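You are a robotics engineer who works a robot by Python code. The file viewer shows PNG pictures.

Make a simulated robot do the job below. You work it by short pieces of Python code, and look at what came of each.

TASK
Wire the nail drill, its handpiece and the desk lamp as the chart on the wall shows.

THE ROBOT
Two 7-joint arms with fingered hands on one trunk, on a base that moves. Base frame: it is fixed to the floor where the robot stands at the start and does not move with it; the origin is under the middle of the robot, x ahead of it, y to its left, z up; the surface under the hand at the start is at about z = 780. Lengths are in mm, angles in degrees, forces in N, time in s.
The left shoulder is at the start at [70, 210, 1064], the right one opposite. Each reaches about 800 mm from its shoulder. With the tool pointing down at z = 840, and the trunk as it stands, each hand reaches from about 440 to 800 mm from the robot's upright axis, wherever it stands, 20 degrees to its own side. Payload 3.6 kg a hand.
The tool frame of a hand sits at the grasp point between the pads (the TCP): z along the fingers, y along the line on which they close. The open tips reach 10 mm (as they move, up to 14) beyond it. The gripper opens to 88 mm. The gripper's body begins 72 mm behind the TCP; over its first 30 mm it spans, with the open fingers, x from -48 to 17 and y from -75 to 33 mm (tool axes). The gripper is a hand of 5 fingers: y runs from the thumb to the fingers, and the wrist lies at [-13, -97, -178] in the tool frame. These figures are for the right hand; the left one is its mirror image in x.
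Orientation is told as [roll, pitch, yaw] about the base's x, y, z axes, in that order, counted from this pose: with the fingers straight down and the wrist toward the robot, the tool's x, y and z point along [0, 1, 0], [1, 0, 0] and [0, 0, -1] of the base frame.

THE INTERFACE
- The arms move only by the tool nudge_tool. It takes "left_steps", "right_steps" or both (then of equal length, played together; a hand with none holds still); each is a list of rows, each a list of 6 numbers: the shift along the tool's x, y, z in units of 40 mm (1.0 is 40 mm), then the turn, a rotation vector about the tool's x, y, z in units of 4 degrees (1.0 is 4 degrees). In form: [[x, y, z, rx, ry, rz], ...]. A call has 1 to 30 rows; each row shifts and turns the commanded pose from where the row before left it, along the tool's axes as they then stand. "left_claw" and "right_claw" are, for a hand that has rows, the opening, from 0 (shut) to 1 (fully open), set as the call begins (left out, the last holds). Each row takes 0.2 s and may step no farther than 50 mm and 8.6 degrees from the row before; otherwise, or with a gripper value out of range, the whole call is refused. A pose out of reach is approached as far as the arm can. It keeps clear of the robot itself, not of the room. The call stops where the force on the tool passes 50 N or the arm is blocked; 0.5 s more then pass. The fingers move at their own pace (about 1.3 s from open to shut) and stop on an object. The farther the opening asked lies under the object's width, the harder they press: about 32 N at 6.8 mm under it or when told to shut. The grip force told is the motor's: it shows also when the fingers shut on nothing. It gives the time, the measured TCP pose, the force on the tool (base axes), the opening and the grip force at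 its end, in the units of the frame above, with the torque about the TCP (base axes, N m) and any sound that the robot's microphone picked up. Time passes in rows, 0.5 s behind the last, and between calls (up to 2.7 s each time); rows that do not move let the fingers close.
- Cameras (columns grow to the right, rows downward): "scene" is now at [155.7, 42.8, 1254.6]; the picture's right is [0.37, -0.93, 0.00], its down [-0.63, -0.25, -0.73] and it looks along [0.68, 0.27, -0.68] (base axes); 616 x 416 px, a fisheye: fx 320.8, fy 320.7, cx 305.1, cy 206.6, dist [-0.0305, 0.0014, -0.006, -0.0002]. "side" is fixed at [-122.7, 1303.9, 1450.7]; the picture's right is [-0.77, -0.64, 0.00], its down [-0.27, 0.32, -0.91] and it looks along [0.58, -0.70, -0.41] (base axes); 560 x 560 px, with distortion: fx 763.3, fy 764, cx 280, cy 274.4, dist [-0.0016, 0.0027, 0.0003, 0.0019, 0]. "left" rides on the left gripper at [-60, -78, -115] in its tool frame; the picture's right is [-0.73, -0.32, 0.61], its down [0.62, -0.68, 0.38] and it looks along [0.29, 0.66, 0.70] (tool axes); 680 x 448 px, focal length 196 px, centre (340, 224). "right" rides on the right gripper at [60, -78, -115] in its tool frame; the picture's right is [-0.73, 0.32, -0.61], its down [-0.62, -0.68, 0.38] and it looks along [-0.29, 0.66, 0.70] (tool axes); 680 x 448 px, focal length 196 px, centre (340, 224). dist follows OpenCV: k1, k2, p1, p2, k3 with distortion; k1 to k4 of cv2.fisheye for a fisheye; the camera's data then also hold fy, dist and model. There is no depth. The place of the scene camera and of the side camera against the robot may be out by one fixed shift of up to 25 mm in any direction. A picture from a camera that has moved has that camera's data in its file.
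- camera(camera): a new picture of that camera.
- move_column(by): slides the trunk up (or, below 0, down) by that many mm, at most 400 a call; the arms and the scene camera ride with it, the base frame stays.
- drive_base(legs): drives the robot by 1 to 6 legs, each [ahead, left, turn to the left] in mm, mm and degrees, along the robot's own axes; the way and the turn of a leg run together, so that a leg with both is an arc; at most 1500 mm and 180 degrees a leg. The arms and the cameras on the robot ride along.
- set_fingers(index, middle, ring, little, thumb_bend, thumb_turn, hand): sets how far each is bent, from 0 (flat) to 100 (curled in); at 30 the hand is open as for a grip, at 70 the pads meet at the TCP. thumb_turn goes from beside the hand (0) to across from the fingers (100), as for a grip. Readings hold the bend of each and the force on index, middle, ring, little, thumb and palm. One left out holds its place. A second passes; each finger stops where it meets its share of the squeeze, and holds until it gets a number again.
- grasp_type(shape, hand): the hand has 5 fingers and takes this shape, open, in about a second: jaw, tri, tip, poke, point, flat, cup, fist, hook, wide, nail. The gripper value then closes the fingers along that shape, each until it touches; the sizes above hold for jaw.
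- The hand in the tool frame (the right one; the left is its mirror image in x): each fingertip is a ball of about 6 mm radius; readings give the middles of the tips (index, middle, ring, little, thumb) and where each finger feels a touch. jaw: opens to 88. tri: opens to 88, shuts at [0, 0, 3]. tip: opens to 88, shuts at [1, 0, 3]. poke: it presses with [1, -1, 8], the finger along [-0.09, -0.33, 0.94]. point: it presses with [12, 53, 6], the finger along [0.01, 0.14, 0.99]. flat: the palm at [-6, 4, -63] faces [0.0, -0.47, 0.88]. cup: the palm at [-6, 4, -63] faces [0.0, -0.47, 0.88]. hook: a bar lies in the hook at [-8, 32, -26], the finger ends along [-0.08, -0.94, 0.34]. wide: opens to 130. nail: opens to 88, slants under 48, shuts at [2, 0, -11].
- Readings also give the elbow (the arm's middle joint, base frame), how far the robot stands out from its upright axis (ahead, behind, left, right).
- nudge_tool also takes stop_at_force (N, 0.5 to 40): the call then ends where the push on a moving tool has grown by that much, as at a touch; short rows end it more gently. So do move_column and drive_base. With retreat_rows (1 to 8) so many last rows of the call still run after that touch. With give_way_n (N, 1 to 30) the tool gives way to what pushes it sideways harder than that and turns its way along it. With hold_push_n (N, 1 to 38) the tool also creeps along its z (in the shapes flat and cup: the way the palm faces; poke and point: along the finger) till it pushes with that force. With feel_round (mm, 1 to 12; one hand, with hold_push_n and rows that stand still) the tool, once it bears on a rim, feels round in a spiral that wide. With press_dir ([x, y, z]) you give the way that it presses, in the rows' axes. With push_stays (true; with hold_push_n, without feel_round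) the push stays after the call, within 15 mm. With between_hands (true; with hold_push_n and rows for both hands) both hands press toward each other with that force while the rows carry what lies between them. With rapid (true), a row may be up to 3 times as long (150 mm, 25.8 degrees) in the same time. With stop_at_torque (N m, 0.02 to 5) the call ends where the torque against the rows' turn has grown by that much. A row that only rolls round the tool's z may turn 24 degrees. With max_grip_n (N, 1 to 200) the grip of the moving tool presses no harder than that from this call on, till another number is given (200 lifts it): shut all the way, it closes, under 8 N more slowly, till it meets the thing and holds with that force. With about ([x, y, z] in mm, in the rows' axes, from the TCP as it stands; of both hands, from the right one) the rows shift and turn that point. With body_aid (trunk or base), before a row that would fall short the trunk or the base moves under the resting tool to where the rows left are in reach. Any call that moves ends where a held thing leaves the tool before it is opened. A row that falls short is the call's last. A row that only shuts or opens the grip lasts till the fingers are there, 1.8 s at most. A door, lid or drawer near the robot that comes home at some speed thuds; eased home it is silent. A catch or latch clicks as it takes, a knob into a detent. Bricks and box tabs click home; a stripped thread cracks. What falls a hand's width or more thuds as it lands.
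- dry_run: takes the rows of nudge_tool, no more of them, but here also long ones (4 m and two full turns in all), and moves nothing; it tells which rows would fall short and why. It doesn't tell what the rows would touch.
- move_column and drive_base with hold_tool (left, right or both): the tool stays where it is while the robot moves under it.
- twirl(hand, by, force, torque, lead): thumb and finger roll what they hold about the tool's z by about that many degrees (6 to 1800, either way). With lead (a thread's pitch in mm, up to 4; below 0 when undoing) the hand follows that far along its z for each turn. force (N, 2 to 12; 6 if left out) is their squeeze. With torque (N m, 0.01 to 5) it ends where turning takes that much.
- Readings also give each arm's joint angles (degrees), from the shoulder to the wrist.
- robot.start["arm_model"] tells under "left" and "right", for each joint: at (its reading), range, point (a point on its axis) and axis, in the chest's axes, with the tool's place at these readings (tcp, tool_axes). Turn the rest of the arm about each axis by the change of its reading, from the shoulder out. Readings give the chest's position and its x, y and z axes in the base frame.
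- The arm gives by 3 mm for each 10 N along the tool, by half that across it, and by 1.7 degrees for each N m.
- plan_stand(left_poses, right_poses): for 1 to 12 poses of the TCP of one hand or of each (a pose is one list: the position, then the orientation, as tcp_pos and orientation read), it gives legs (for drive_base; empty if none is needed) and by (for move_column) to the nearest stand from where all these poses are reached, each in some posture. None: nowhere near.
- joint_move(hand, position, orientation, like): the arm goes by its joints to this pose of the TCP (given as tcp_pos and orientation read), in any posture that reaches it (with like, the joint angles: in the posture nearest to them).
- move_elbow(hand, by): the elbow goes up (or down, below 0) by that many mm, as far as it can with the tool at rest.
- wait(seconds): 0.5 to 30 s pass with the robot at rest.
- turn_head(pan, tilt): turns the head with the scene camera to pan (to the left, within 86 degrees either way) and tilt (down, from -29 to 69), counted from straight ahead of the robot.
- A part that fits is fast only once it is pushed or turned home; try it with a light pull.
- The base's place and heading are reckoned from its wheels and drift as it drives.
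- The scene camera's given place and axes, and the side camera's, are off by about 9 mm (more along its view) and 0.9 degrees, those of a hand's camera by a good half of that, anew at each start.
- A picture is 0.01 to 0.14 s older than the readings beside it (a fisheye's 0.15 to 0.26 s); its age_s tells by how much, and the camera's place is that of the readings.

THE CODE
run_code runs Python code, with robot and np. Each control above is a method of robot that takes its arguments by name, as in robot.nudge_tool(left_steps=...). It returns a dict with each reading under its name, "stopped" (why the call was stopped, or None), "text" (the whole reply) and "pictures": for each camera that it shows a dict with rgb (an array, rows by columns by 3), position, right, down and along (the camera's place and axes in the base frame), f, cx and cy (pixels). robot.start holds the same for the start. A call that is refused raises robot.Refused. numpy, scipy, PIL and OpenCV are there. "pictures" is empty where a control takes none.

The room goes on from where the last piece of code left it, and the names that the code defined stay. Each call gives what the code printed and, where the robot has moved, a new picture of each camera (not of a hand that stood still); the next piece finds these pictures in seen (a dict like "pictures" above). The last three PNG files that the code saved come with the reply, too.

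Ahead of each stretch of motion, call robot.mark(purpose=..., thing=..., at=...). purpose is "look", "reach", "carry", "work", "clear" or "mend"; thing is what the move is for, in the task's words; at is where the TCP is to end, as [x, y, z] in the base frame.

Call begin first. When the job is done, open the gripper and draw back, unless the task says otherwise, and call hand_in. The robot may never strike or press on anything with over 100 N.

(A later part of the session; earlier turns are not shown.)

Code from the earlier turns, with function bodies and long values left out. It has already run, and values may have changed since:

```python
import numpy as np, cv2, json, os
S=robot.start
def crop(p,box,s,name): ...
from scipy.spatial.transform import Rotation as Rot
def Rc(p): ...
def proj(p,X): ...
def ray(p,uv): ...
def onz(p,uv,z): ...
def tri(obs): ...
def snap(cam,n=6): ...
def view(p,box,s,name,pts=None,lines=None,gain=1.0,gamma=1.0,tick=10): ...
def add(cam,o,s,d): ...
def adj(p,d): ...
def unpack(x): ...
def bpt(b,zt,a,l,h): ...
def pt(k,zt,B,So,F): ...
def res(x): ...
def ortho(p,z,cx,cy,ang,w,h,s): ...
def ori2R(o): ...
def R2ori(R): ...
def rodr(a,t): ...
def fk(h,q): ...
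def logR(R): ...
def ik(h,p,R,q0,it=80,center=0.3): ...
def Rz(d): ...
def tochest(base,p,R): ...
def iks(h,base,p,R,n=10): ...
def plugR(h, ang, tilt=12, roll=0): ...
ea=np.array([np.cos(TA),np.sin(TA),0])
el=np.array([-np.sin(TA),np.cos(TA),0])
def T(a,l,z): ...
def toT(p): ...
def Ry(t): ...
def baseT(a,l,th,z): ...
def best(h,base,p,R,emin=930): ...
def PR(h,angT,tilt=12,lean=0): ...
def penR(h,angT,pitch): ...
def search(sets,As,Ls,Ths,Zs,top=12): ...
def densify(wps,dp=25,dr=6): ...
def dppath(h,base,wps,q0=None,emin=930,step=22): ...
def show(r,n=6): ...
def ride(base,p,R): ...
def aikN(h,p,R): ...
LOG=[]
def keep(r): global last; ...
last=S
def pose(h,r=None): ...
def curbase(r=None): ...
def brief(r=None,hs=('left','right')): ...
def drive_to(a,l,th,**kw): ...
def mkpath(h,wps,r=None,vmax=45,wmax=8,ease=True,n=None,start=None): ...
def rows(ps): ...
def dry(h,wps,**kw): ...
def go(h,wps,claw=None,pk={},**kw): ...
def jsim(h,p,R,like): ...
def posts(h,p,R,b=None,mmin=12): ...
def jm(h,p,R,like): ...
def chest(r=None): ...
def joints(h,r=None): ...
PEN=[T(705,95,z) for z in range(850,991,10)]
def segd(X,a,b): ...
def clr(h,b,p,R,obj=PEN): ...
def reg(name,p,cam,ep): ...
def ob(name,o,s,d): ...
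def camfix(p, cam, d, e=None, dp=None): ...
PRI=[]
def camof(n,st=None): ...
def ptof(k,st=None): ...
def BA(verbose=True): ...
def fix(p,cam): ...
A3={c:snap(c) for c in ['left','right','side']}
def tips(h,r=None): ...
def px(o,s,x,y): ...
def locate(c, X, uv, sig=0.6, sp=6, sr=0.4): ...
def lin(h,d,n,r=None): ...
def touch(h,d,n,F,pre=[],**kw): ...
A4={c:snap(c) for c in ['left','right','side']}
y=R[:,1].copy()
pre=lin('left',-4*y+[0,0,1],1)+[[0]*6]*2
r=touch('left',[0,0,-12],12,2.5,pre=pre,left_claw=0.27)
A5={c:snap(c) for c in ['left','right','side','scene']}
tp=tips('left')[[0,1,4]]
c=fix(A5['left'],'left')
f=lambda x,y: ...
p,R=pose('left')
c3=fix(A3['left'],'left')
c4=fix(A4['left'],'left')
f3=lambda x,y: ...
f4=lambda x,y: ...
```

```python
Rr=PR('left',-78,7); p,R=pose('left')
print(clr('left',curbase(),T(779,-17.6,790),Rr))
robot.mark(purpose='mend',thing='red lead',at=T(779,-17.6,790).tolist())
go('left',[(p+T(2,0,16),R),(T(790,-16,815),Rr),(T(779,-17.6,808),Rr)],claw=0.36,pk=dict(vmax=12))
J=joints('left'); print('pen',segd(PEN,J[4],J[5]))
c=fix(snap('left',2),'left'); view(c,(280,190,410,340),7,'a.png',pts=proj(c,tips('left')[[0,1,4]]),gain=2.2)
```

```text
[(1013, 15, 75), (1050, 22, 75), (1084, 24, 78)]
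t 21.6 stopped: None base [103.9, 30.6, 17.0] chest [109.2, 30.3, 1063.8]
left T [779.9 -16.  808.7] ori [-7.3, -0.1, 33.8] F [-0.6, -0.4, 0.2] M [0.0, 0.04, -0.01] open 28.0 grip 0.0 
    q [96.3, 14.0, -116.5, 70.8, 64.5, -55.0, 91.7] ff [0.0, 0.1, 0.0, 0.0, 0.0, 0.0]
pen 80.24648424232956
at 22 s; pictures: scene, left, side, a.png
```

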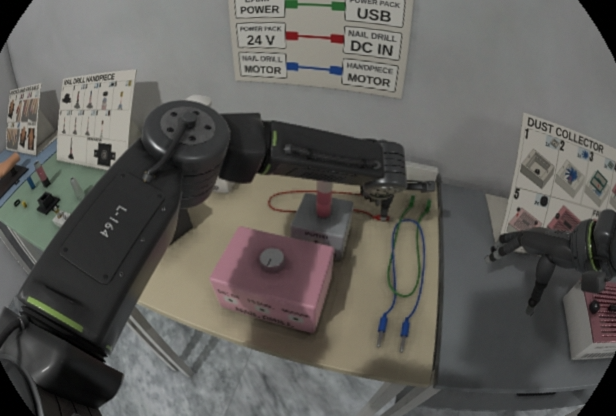

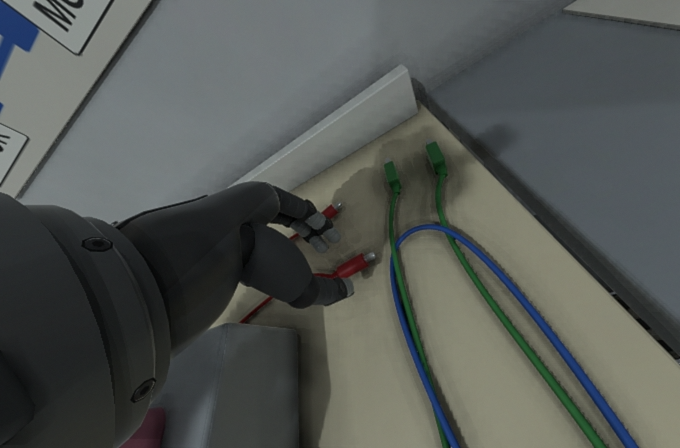

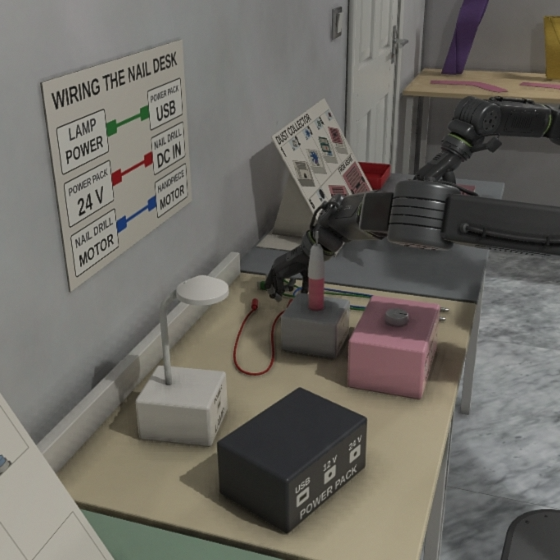

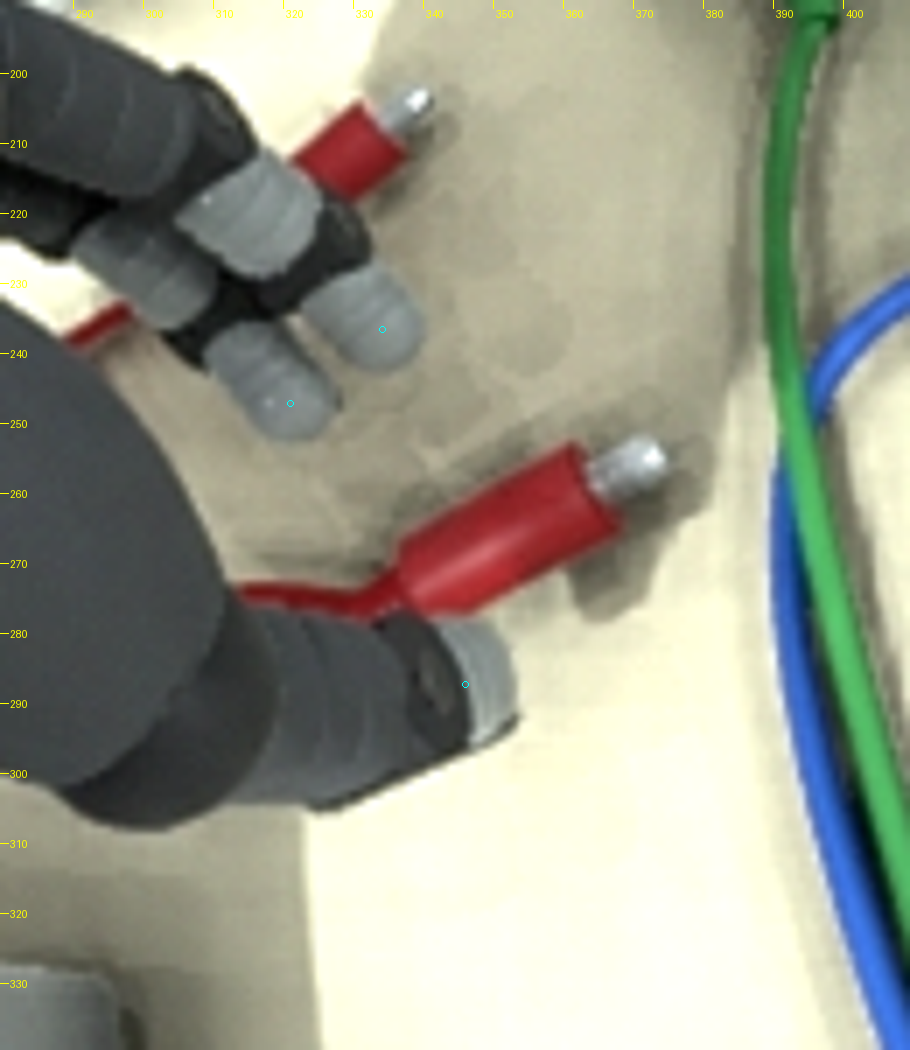

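```python
f=lambda x,y:px((280,190),7,x,y); p,R=pose('left')
X=onz(c,[f(665,455),f(594,482),f(418,582)],786.5); print(toT(X),np.linalg.norm(X[1]-X[2]))
u=(X[1]-X[2])/np.linalg.norm(X[1]-X[2]); tgt=X[1]-14.5*u; print(toT(tgt),np.degrees(np.arctan2(u@el,u@ea)),last['left_fingertips'])
d=tgt-p; d[2]=-11
robot.mark(purpose='reach',thing='red lead',at=[tgt[0],tgt[1],789])
r=touch('left',[0,0,-14],12,2.5,pre=lin('left',d,3)); print(r.get('left_touch'),r['left_fingertips'])
c=fix(snap('left',2),'left'); view(c,(280,190,410,340),7,'a.png',pts=proj(c,tips('left')[[0,1,4]]),gain=2.2)
```

```text
[[783.39 -42.22 786.5 ]
 [783.59 -33.08 786.5 ]
 [780.01  -8.1  786.5 ]] 25.235586686699012
[781.54 -18.72 786.5 ] -81.83606548158458 [[-6.9, 21.4, 3.7], [8.3, 21.6, 3.4], [20.2, -6.0, -47.2], [30.7, -6.5, -52.3], [-0.1, -22.1, 3.3]]
t 24.5 stopped: stopped in row 12 (left hand): the force on the tool changed by as much as was asked; the commanded pose now lies on the row's line, as far along as the tool got base [103.9, 30.6, 17.0] chest [109.0, 30.3, 1063.8]
left T [780.8 -20.4 791.5] ori [-7.3, -0.1, 33.8] F [0.0, 0.2, 0.9] M [0.01, -0.01, -0.01] open 28.7 grip 0.1 
    q [93.9, 12.7, -116.6, 68.6, 62.9, -54.0, 92.3] ff [0.0, 1.4, 0.0, 0.0, 0.0, 0.0]
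[None, [9.7, 19.5, 9.6], None, None, None] [[-6.9, 21.4, 3.7], [7.2, 20.6, 3.6], [20.2, -6.0, -47.2], [30.7, -6.5, -52.3], [-0.1, -22.1, 3.3]]
at 25 s; pictures: scene, left, side, a.png
```

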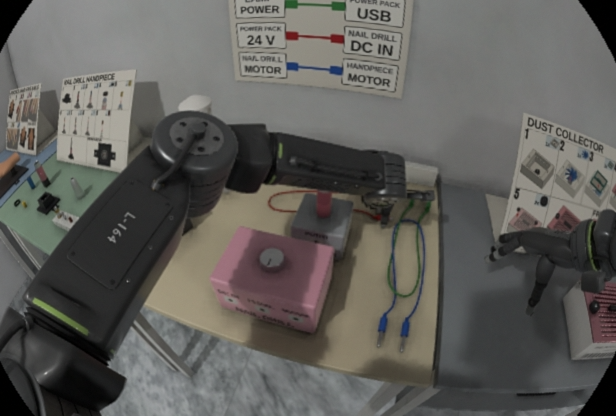

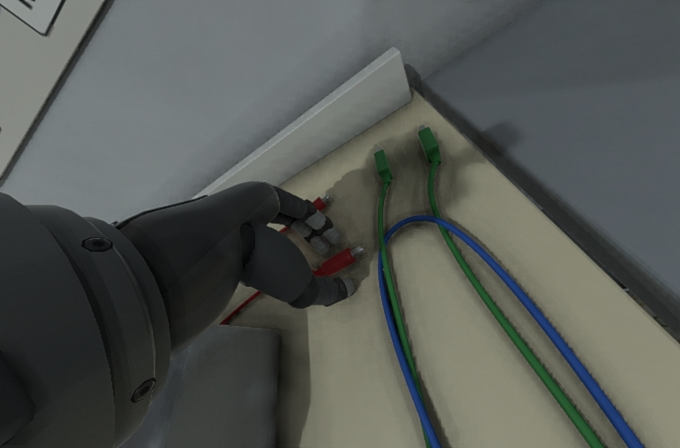

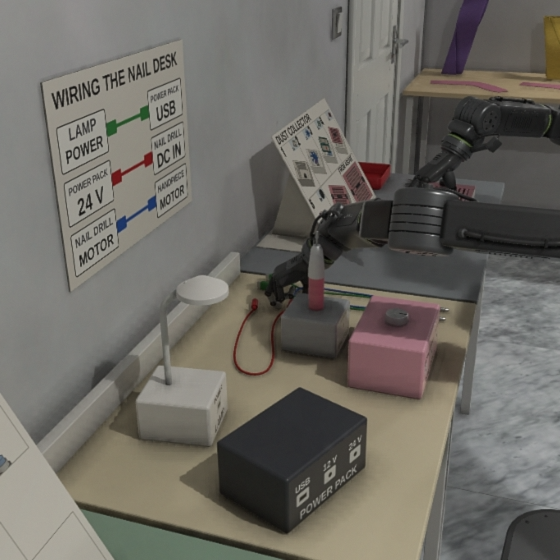

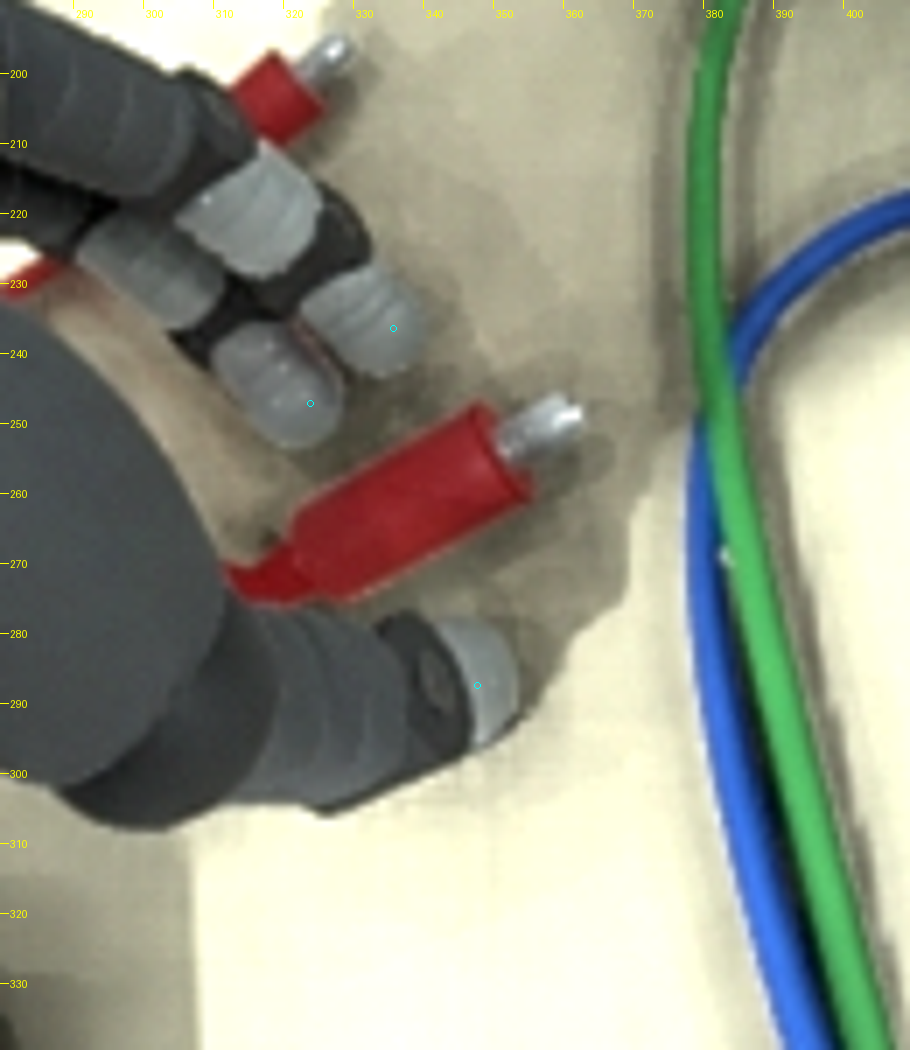

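```python
def toolcam(h):
    Ps=[];Rs=[]
    for A_,r in TC[h]:
        p,R=pose(h,r); Ps.append(R.T@(A_['position']-p)); Rs.append(R.T@Rc(A_).T)
    M=Rot.from_matrix(Rs).mean().as_matrix(); q=dict(TC[h][0][0]); q['position']=np.mean(Ps,0); q['right'],q['down'],q['along']=M.T; return q
TC={'left':[],'right':[]}
for h in TC:
    r=robot.camera(camera=h); print([k for k in r if k!='pictures'][:8])
    TC[h]=[(S['pictures'][h],S)]
    q=toolcam(h); print(q['position'],Rc(q).round(4))
TC['left']+=[(A5['left'],LOG[-3])]; print(LOG[-3]['time']); q=toolcam('left'); print(q['position'],Rc(q).round(4))
def tcam(h,p=None):
    q=fix(toolcam(h),h)
    if p is not None: q['rgb']=p['rgb']
    return q
def onplane(c,uv,p0,n):
    d=ray(c,uv); t=((np.array(p0)-c['position'])@n)/(d@n); return c['position']+d*t[:,None]
p,R=pose('left'); tc=tcam('left'); n=R.T@[0,0,1.]
X=onplane(tc,[f(580,410),f(503,450),f(315,555)],n*(786.8-791.5),n); print(X,np.linalg.norm(X[1]-X[2]))
robot.mark(purpose='reach',thing='red lead',at=p.tolist())
sh=np.clip(X[1][0]+15,-3,3); d=R@np.array([sh,0,0]); d[2]=0.4
r=keep(robot.nudge_tool(left_steps=lin('left',d,1)+[[0]*6]*3,left_claw=0,max_grip_n=15)); brief(r,('left',)); print(r.get('left_touch'),r['left_fingertips'])
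c=tcam('left',snap('left',2)); view(c,(280,190,410,340),7,'a.png',pts=proj(c,r['left_fingertips']),gain=2.2)
```

```text
['stopped', 'text', 'taken']
[ -59.5   -78.1  -114.72] [[-0.73 -0.32  0.61]
 [ 0.62 -0.68  0.38]
 [ 0.29  0.66  0.69]]
['stopped', 'text', 'taken']
[  59.5  -78.6 -115.4] [[-0.73  0.32 -0.61]
 [-0.62 -0.68  0.38]
 [-0.29  0.66  0.7 ]]
19.4
[ -59.17  -78.21 -115.23] [[-0.73 -0.32  0.61]
 [ 0.62 -0.68  0.38]
 [ 0.29  0.66  0.7 ]]
[[-20.84  -1.48   7.41]
 [-11.39  -0.31   6.2 ]
 [ 13.45   1.91   3.02]] 25.13267858662036
t 25.9 stopped: None base [103.9, 30.6, 17.0] chest [109.0, 30.3, 1063.9]
left T [780.2 -16.4 791.1] ori [-7.3, 0.0, 33.8] F [-0.2, 1.0, 0.9] M [-0.02, -0.03, -0.01] open 6.4 grip 14.5 
    q [94.0, 13.3, -116.5, 69.2, 62.8, -54.0, 92.3] ff [7.0, 6.4, 0.0, 0.1, 13.7, 0.0]
[[-7.0, 5.8, 4.3], [6.9, 6.9, 3.0], None, None, [0.0, -6.9, 4.4]] [[-7.6, 8.2, 2.6], [7.8, 10.0, 3.1], [20.7, -6.0, -48.7], [29.9, -6.9, -54.2], [-0.8, -10.2, 1.7]]
at 26 s; pictures: scene, left, side, a.png
```

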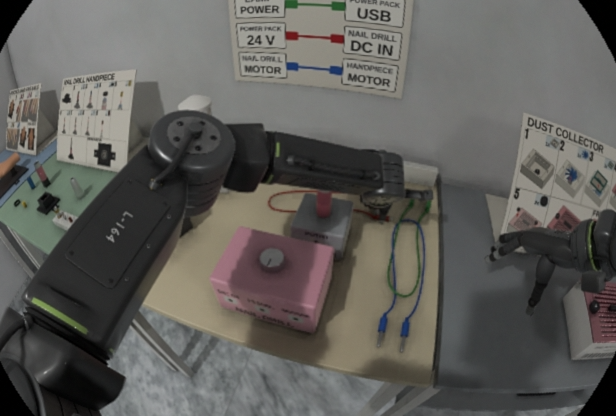

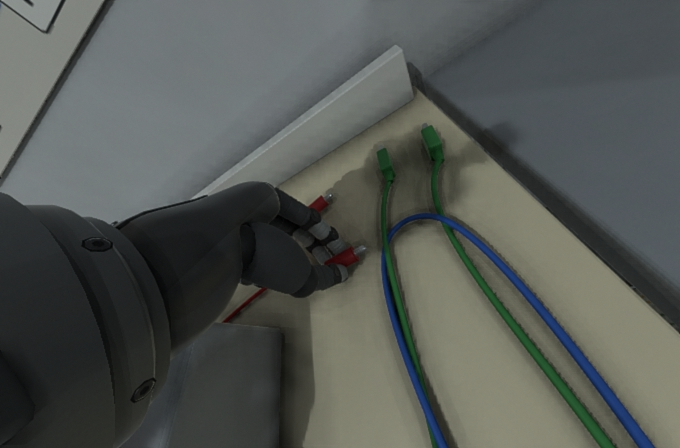

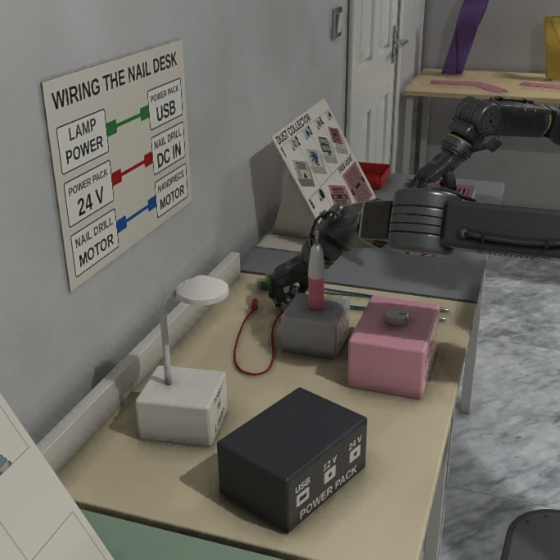

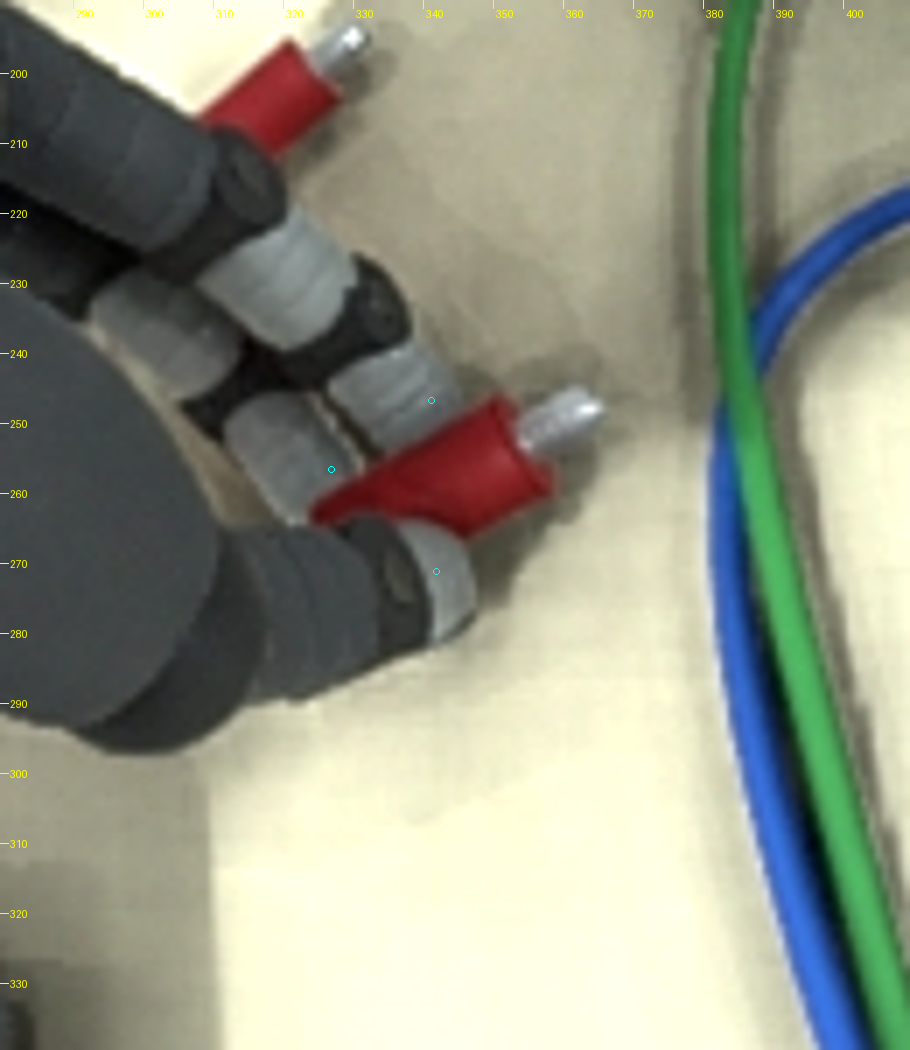

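```python
PRI.append(lambda st:(st['zt']-779)/1.5)
sets={'24':[('left',T(535,444,816),PR('left',-22,7,50)),('left',T(490,462,826),PR('left',-22,7,50))],'dc':[('left',T(478,197,816),PR('left',0,7,50)),('left',T(430,197,826),PR('left',0,7,50))],
'pick2':[('left',T(725,255,790),PR('left',-60,7))],
'bpick':[('right',T(538,-90,790),PR('right',180,7)),('right',T(538,-52,790),PR('right',180,7))],'hold':[('right',T(660,43,820),PR('right',20,7,60))],
'mot':[('right',T(478,86,816),PR('right',0,7,55)),('right',T(425,86,816),PR('right',0,7,55))],'pen':[('left',T(720,65,905),penR('left',-50,25))]}
search(sets,[20,60,100],[60,120,180,240],[-15,-5,5,15],[1063,1130,1200,1270])
```

```text
(60, 60, 5, {'24': (29, 1270), 'dc': (32, 1270), 'pick2': (30, 1130), 'bpick': (38, 1270), 'hold': (28, 1130), 'mot': (26, 1270), 'pen': (33, 1200)})
(60, 120, 5, {'24': (32, 1270), 'dc': (30, 1270), 'pick2': (27, 1130), 'bpick': (34, 1270), 'hold': (29, 1200), 'mot': (26, 1270), 'pen': (28, 1130)})
(100, 60, 15, {'24': (28, 1270), 'dc': (30, 1270), 'pick2': (29, 1130), 'bpick': (36, 1270), 'hold': (38, 1270), 'mot': (22, 1270), 'pen': (30, 1130)})
(60, 60, 15, {'24': (22, 1200), 'dc': (32, 1270), 'pick2': (26, 1063), 'bpick': (41, 1270), 'hold': (33, 1200), 'mot': (22, 1270), 'pen': (28, 1063)})
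(100, 180, -5, {'24': (23, 1270), 'dc': (21, 1270), 'pick2': (29, 1270), 'bpick': (29, 1270), 'hold': (27, 1200), 'mot': (28, 1270), 'pen': (26, 1200)})
(100, 60, 5, {'24': (30, 1270), 'dc': (25, 1270), 'pick2': (31, 1200), 'bpick': (41, 1270), 'hold': (32, 1200), 'mot': (21, 1270), 'pen': (35, 1200)})
(60, 120, -5, {'24': (22, 1270), 'dc': (27, 1270), 'pick2': (29, 1200), 'bpick': (29, 1200), 'hold': (21, 1130), 'mot': (32, 1270), 'pen': (33, 1200)})
(100, 240, -5, {'24': (26, 1270), 'dc': (25, 1270), 'pick2': (22, 1200), 'bpick': (22, 1200), 'hold': (25, 1200), 'mot': (28, 1270), 'pen': (21, 1200)})
(100, 180, 5, {'24': (35, 1270), 'dc': (27, 1270), 'pick2': (26, 1200), 'bpick': (34, 1270), 'hold': (31, 1270), 'mot': (22, 1270), 'pen': (21, 1130)})
(100, 120, -5, {'24': (21, 1270), 'dc': (21, 1270), 'pick2': (31, 1270), 'bpick': (33, 1270), 'hold': (28, 1200), 'mot': (25, 1270), 'pen': (31, 1200)})
(60, 180, 5, {'24': (33, 1270), 'dc': (28, 1270), 'pick2': (24, 1130), 'bpick': (28, 1270), 'hold': (26, 1200), 'mot': (28, 1270), 'pen': (21, 1063)})
(60, 60, -5, {'24': (21, 1270), 'dc': (26, 1270), 'pick2': (32, 1200), 'bpick': (32, 1200), 'hold': (20, 1063), 'mot': (32, 1270), 'pen': (38, 1200)})
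at 26 s; pictures: none, as the robot has not moved
```

```python
robot.mark(purpose='carry',thing='red lead',at=T(535,444,816).tolist())
p,R=pose('left')
r=go('left',[(p+[0,0,25],R),(p+T(12,0,55),R)],pk=dict(vmax=18),claw=0,max_grip_n=24); print(r.get('left_touch'))
if r['stopped'] is None and r['left_opening']>4:
    r=keep(robot.move_column(by=200)); brief(r,('left',))
    if r['stopped'] is None:
        r=drive_to(80,140,3); brief(r); print(r.get('left_touch'))
```

```text
t 27.5 stopped: None base [103.9, 30.6, 17.0] chest [109.2, 30.3, 1063.8]
left T [791.9 -15.8 847.4] ori [-7.3, 0.1, 33.8] F [0.2, -0.5, 0.4] M [-0.03, 0.0, 0.02] open 3.8 grip 16.4 
    q [97.9, 13.8, -112.5, 67.4, 68.1, -57.8, 85.0] ff [8.1, 9.9, 0.0, 0.0, 15.0, 0.0]
[[-8.6, 2.8, 4.0], [4.9, 7.5, 4.0], None, None, [-1.5, -5.8, 4.1]]
at 28 s; pictures: scene, left, side
```

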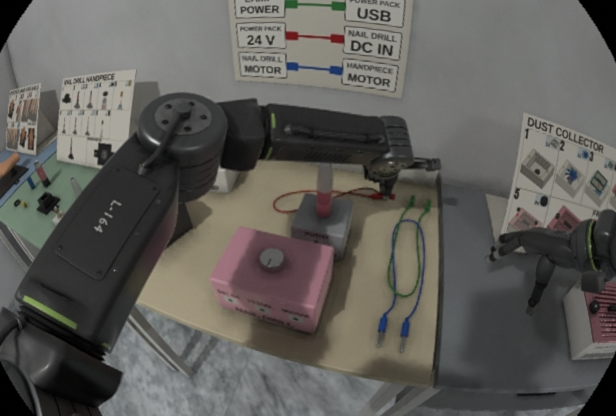

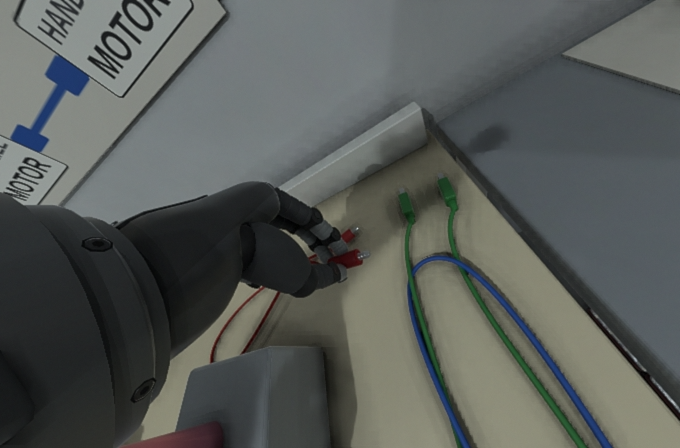

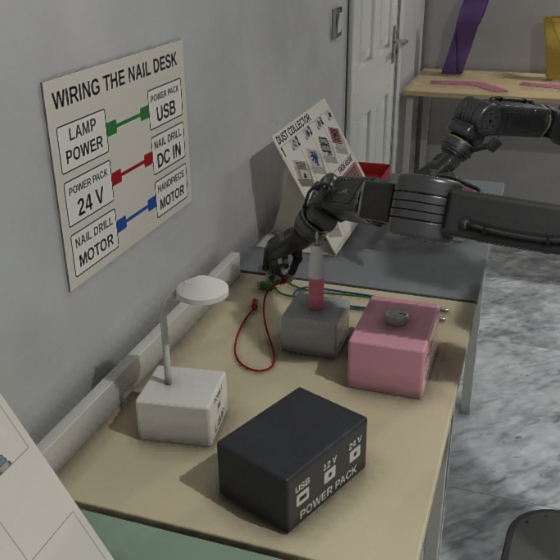

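```python
print(last['left_fingertips'],last['left_bend'])
c=tcam('left',snap('left',4)); view(c,(290,210,400,310),10,'a.png',pts=proj(c,last['left_fingertips']),gain=2.2)
c=fix(snap('right',4),'right'); view(c,(330,130,390,190),14,'b.png',gain=2.2)
c=fix(snap('side',4),'side'); view(c,(245,235,315,315),12,'c.png',gain=2.5)
```

```text
[[-8.6, 5.8, 2.8], [5.9, 8.6, 3.7], [20.4, -5.3, -55.1], [31.4, -4.9, -58.8], [-0.8, -10.2, 1.7]] [69.0, 67.0, 100.0, 100.0, 67.0, 100.0]
at 28 s; pictures: a.png, b.png, c.png
```

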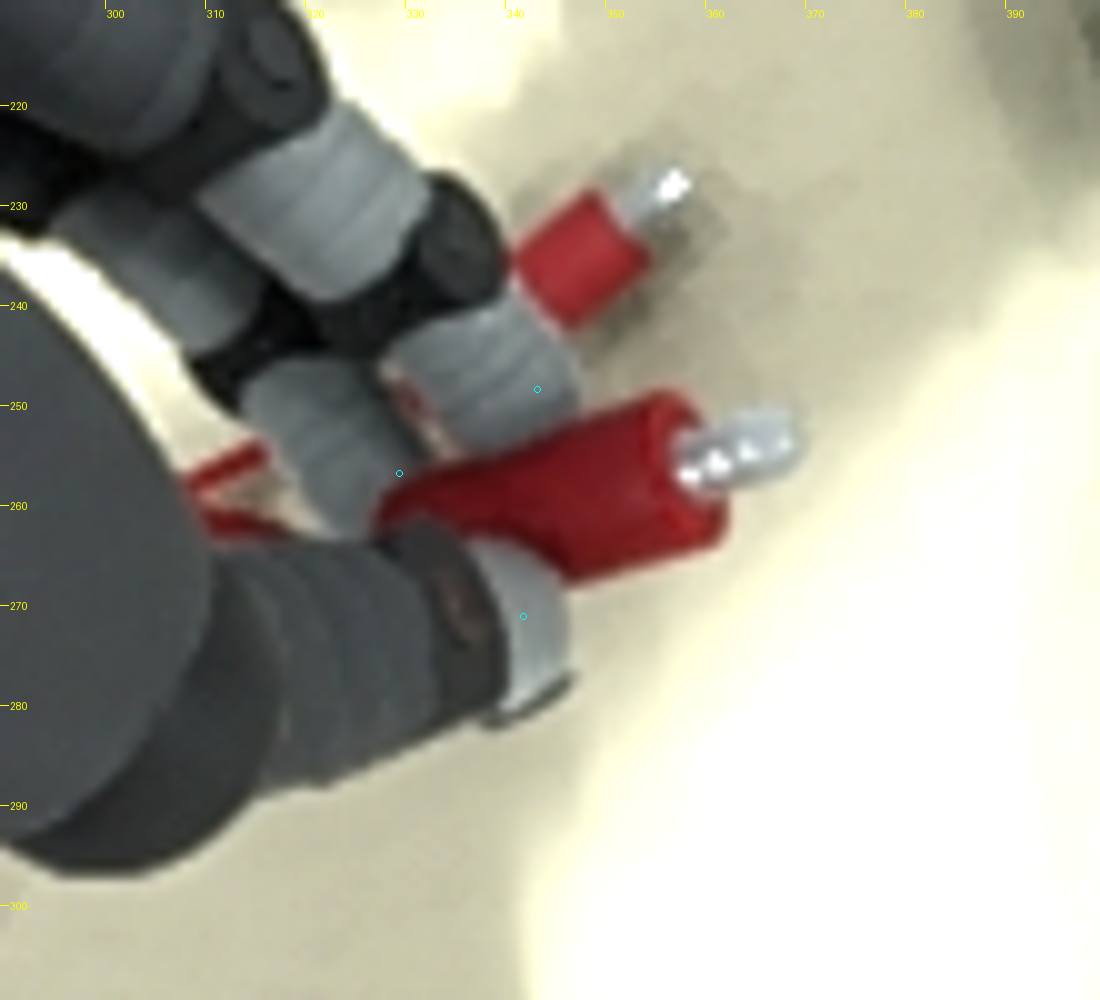

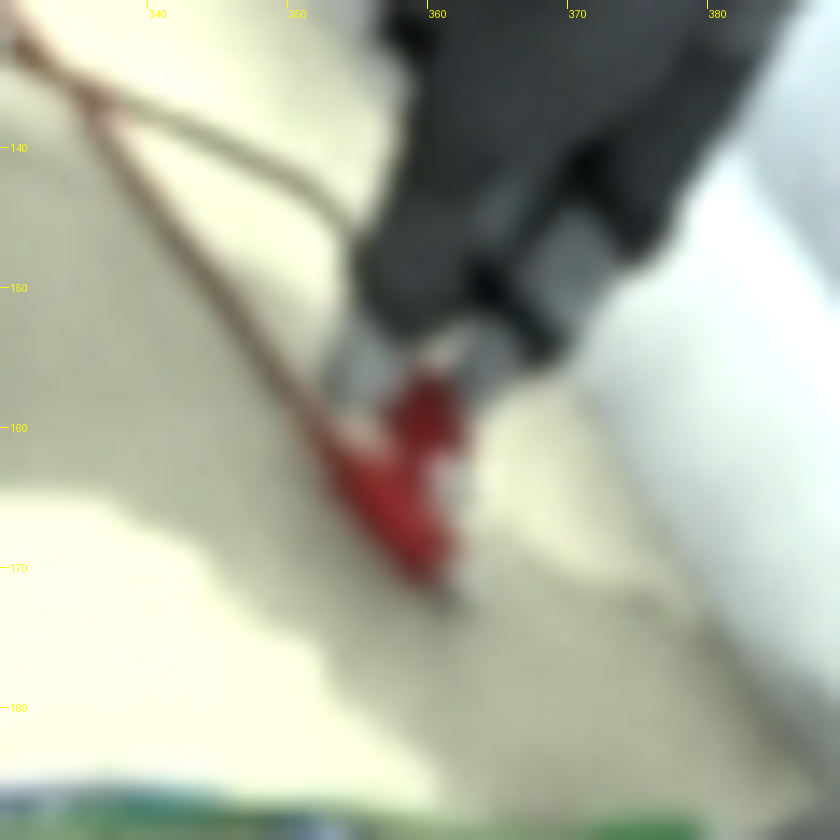

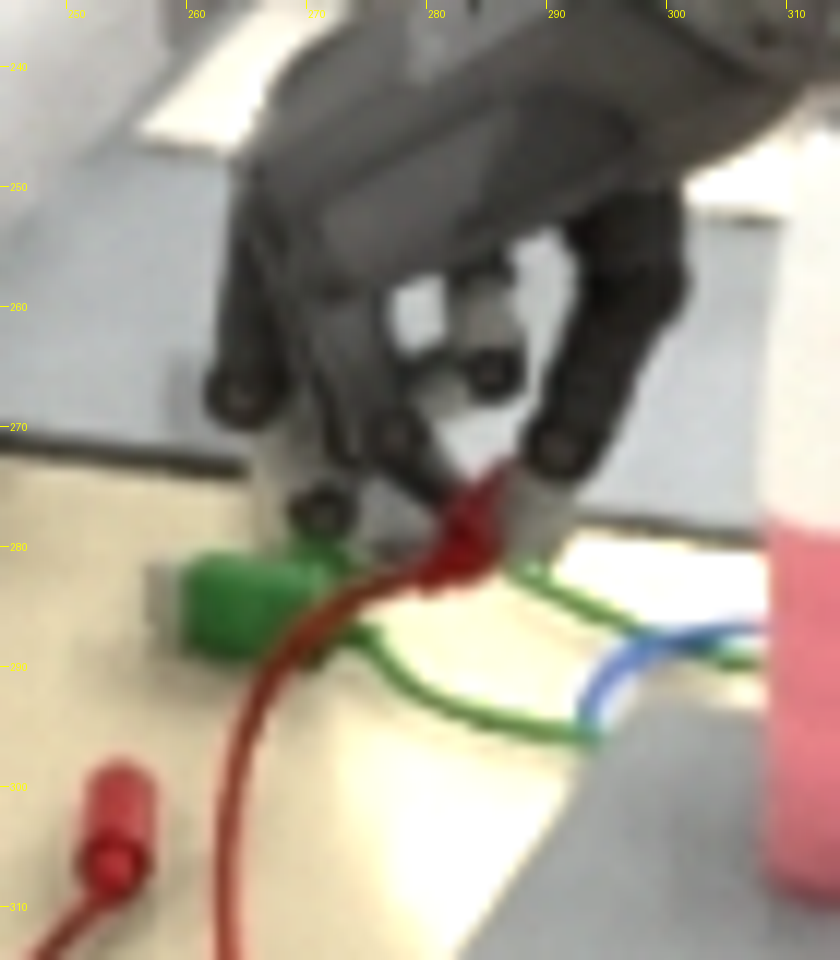

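```python
r=keep(robot.move_column(by=195)); brief(r,('left',))
if r['stopped'] is None and r['left_finger forces'][4]>5:
    r=drive_to(80,140,3); brief(r); print(r.get('left_touch'))
```

```text
t 30.6 stopped: the held thing left the tool; the commanded pose is now the measured one base [103.9, 30.6, 17.0] chest [109.6, 31.5, 1249.3]
left T [ 792.8  -17.4 1034.8] ori [-7.3, 0.1, 33.7] F [-0.2, 0.9, -0.2] M [0.01, -0.01, 0.0] open 0.0 grip 21.4 
    q [99.1, 13.5, -114.0, 67.8, 69.5, -57.2, 85.5] ff [0.0, 0.1, 0.2, 0.0, 0.0, 0.0]
at 31 s; pictures: scene, right, left, side
```

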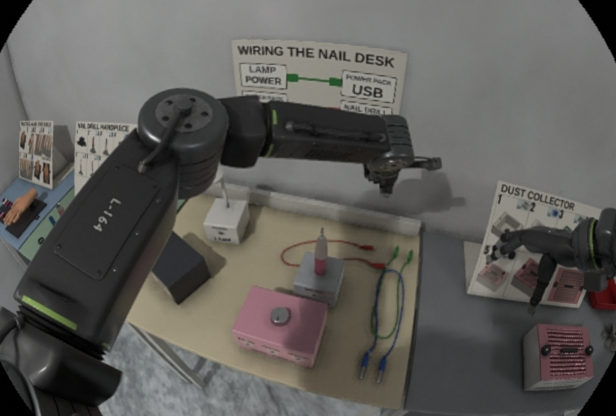

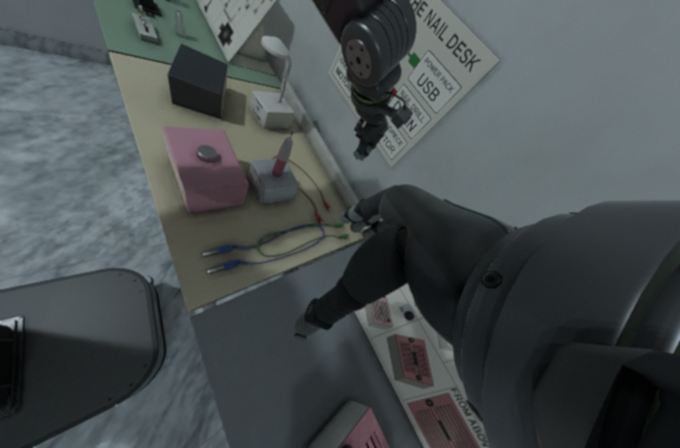

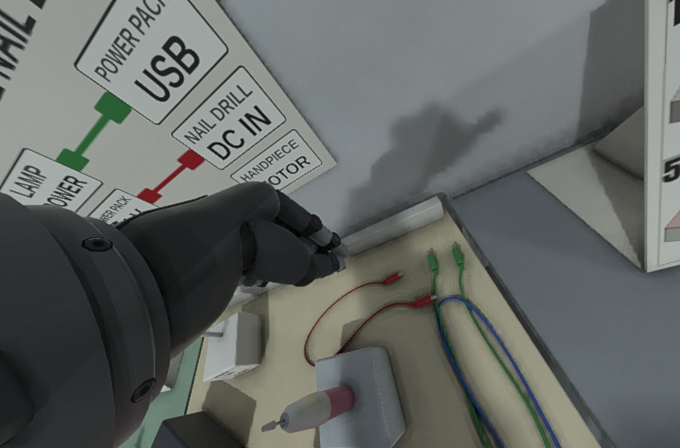

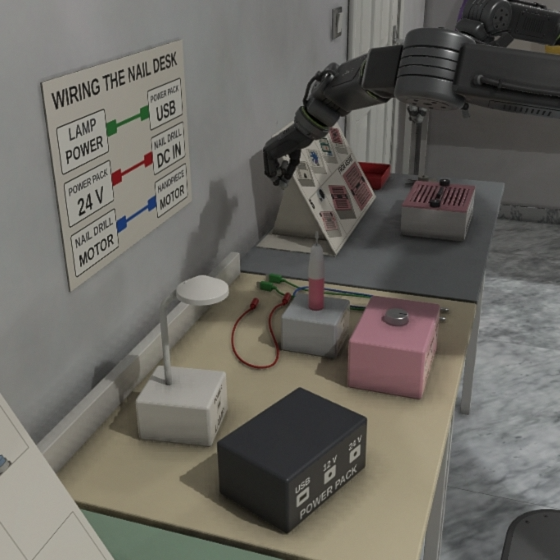

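```python
print([l for l in last['text'].split('\n') if 'sound' in l or 'hear' in l or 'thud' in l])
robot.mark(purpose='mend',thing='red lead',at=T(790,-35,790).tolist())
r=keep(robot.grasp_type(shape='nail',hand='left')); print(r['left_fingertips'],r['left_bend'],r['left_opening'])
A6={c:snap(c,4) for c in ['left','scene']}
c=fix(A6['left'],'left'); view(c,(280,230,480,380),6.5,'a.png',gain=1.8,pts=proj(c,[ptof(k) for k in('gL','gR','G.BRT','G.BLT','pen')]))
```

```text
['heard: thud']
[[-1.5, 45.9, 3.8], [8.0, -3.8, -38.6], [20.8, -6.1, -46.4], [30.2, -7.1, -52.1], [0.0, -43.6, 2.7]] [33.0, 92.0, 96.0, 97.0, 34.0, 98.0] 79.7
at 32 s; pictures: scene, left, side, a.png
```

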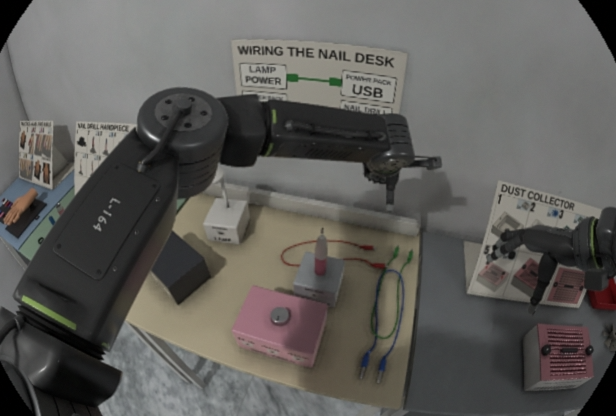

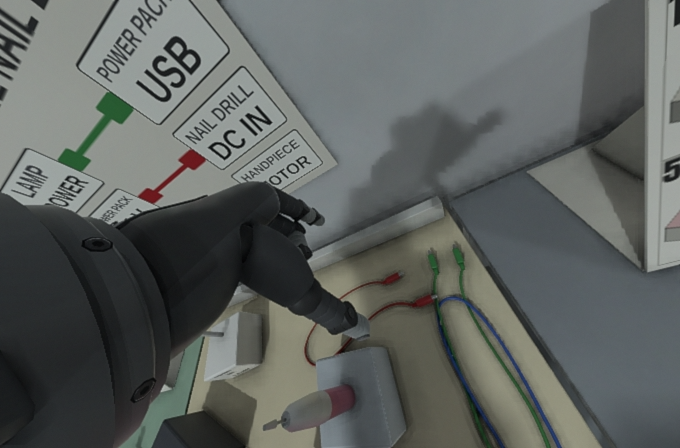

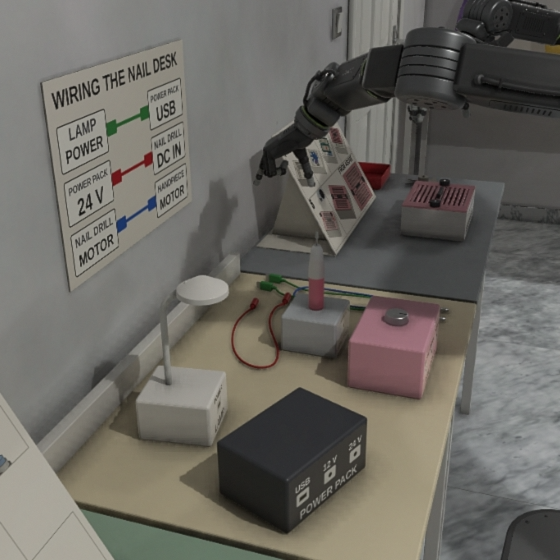

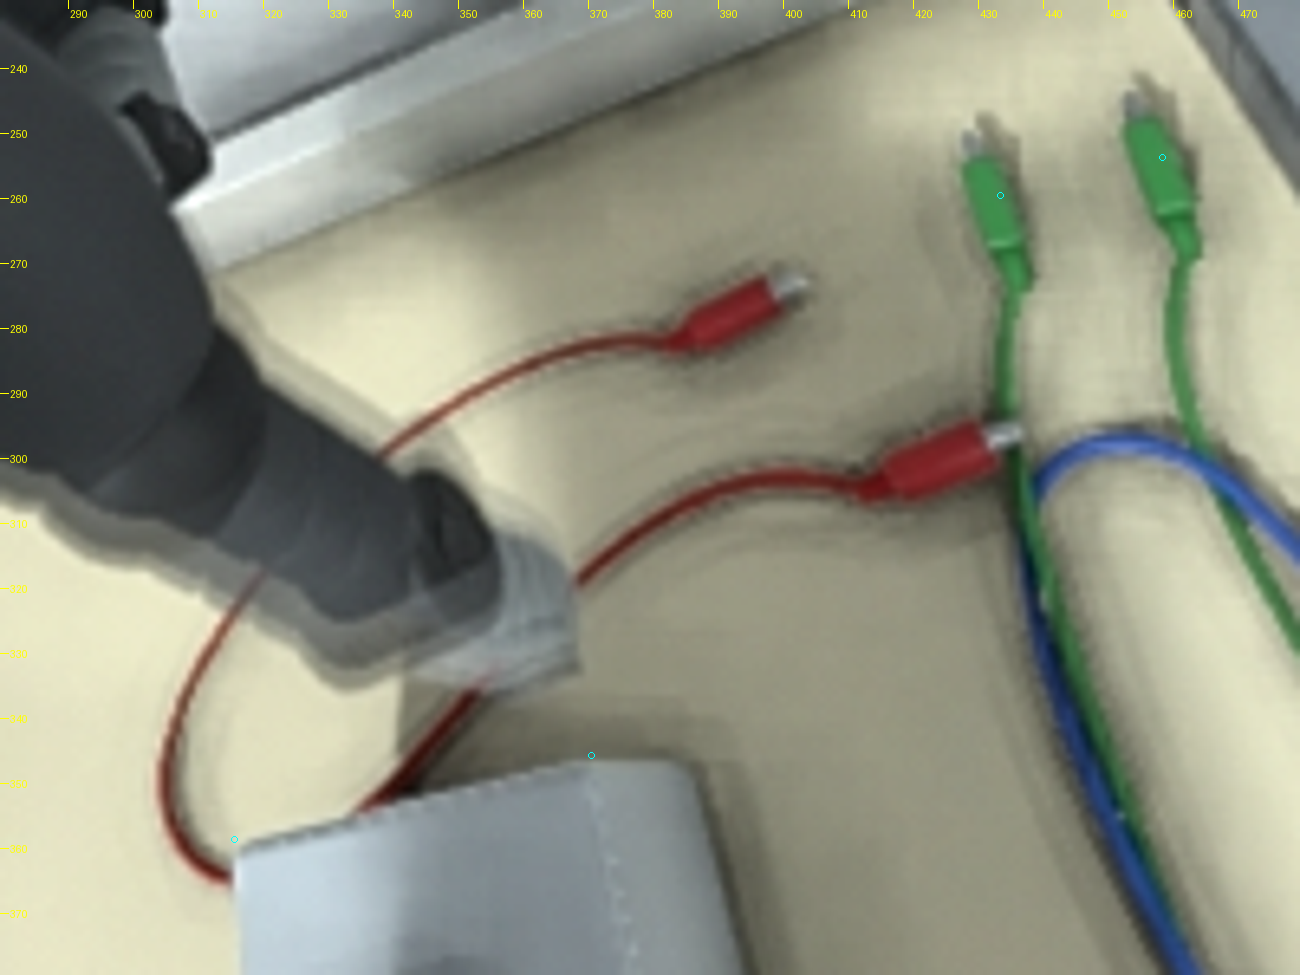

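```python
f=lambda x,y:px((280,230),6.5,x,y)
X=onz(c,[f(1020,432),f(988,442),f(885,482)],786.5); u=(X[1]-X[2]); print(toT(X),np.linalg.norm(u)); u/=np.linalg.norm(u); ang=np.degrees(np.arctan2(u@el,u@ea)); print(ang)
tgt=X[1]-15*u; Rr=PR('left',ang,7)
r=keep(robot.move_column(by=-175)); brief(r,('left',))
r=go('left',[(np.r_[tgt[:2],825],Rr),(np.r_[tgt[:2],805],Rr)],claw=0.28,pk=dict(vmax=16),max_grip_n=5); print(r['left_fingertips'],r['left_bend'])
c=tcam('left',snap('left',2)); view(c,(280,190,410,340),7,'a.png',pts=proj(c,r['left_fingertips']),gain=2.2)
c=fix(snap('side',3),'side'); view(c,(245,245,315,315),12,'c.png',gain=2.5)
```

```text
[[803.09 -61.73 786.5 ]
 [802.97 -53.66 786.5 ]
 [800.79 -26.07 786.5 ]] 27.669410959585488
-85.47131820745716
t 35.2 stopped: None base [103.9, 30.6, 17.0] chest [109.1, 29.7, 1076.3]
left T [791.  -16.9 861.8] ori [-7.3, 0.1, 33.8] F [-1.6, -0.3, 0.4] M [-0.02, -0.04, -0.01] open 86.3 grip 0.1 
    q [99.0, 13.5, -113.8, 67.6, 69.5, -57.3, 85.3] ff [0.0, 0.0, 0.0, 0.0, 0.0, 0.0]
t 37.1 stopped: None base [103.9, 30.6, 17.0] chest [109.2, 29.6, 1076.3]
left T [803.8 -39.1 804. ] ori [-6.8, -0.1, 26.4] F [-1.1, -0.1, 0.2] M [0.0, -0.04, -0.02] open 27.6 grip 0.0 
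    q [90.9, 8.7, -113.3, 57.7, 67.3, -49.4, 77.2] ff [0.0, 0.0, 0.0, 0.0, 0.1, 0.1]
[[-1.5, 17.7, -11.3], [8.1, -2.8, -38.9], [20.8, -6.1, -46.4], [30.0, -7.5, -52.3], [-0.7, -21.0, -11.6]] [70.0, 93.0, 95.0, 96.0, 48.0, 100.0]
at 37 s; pictures: scene, right, left, side, a.png, c.png
```

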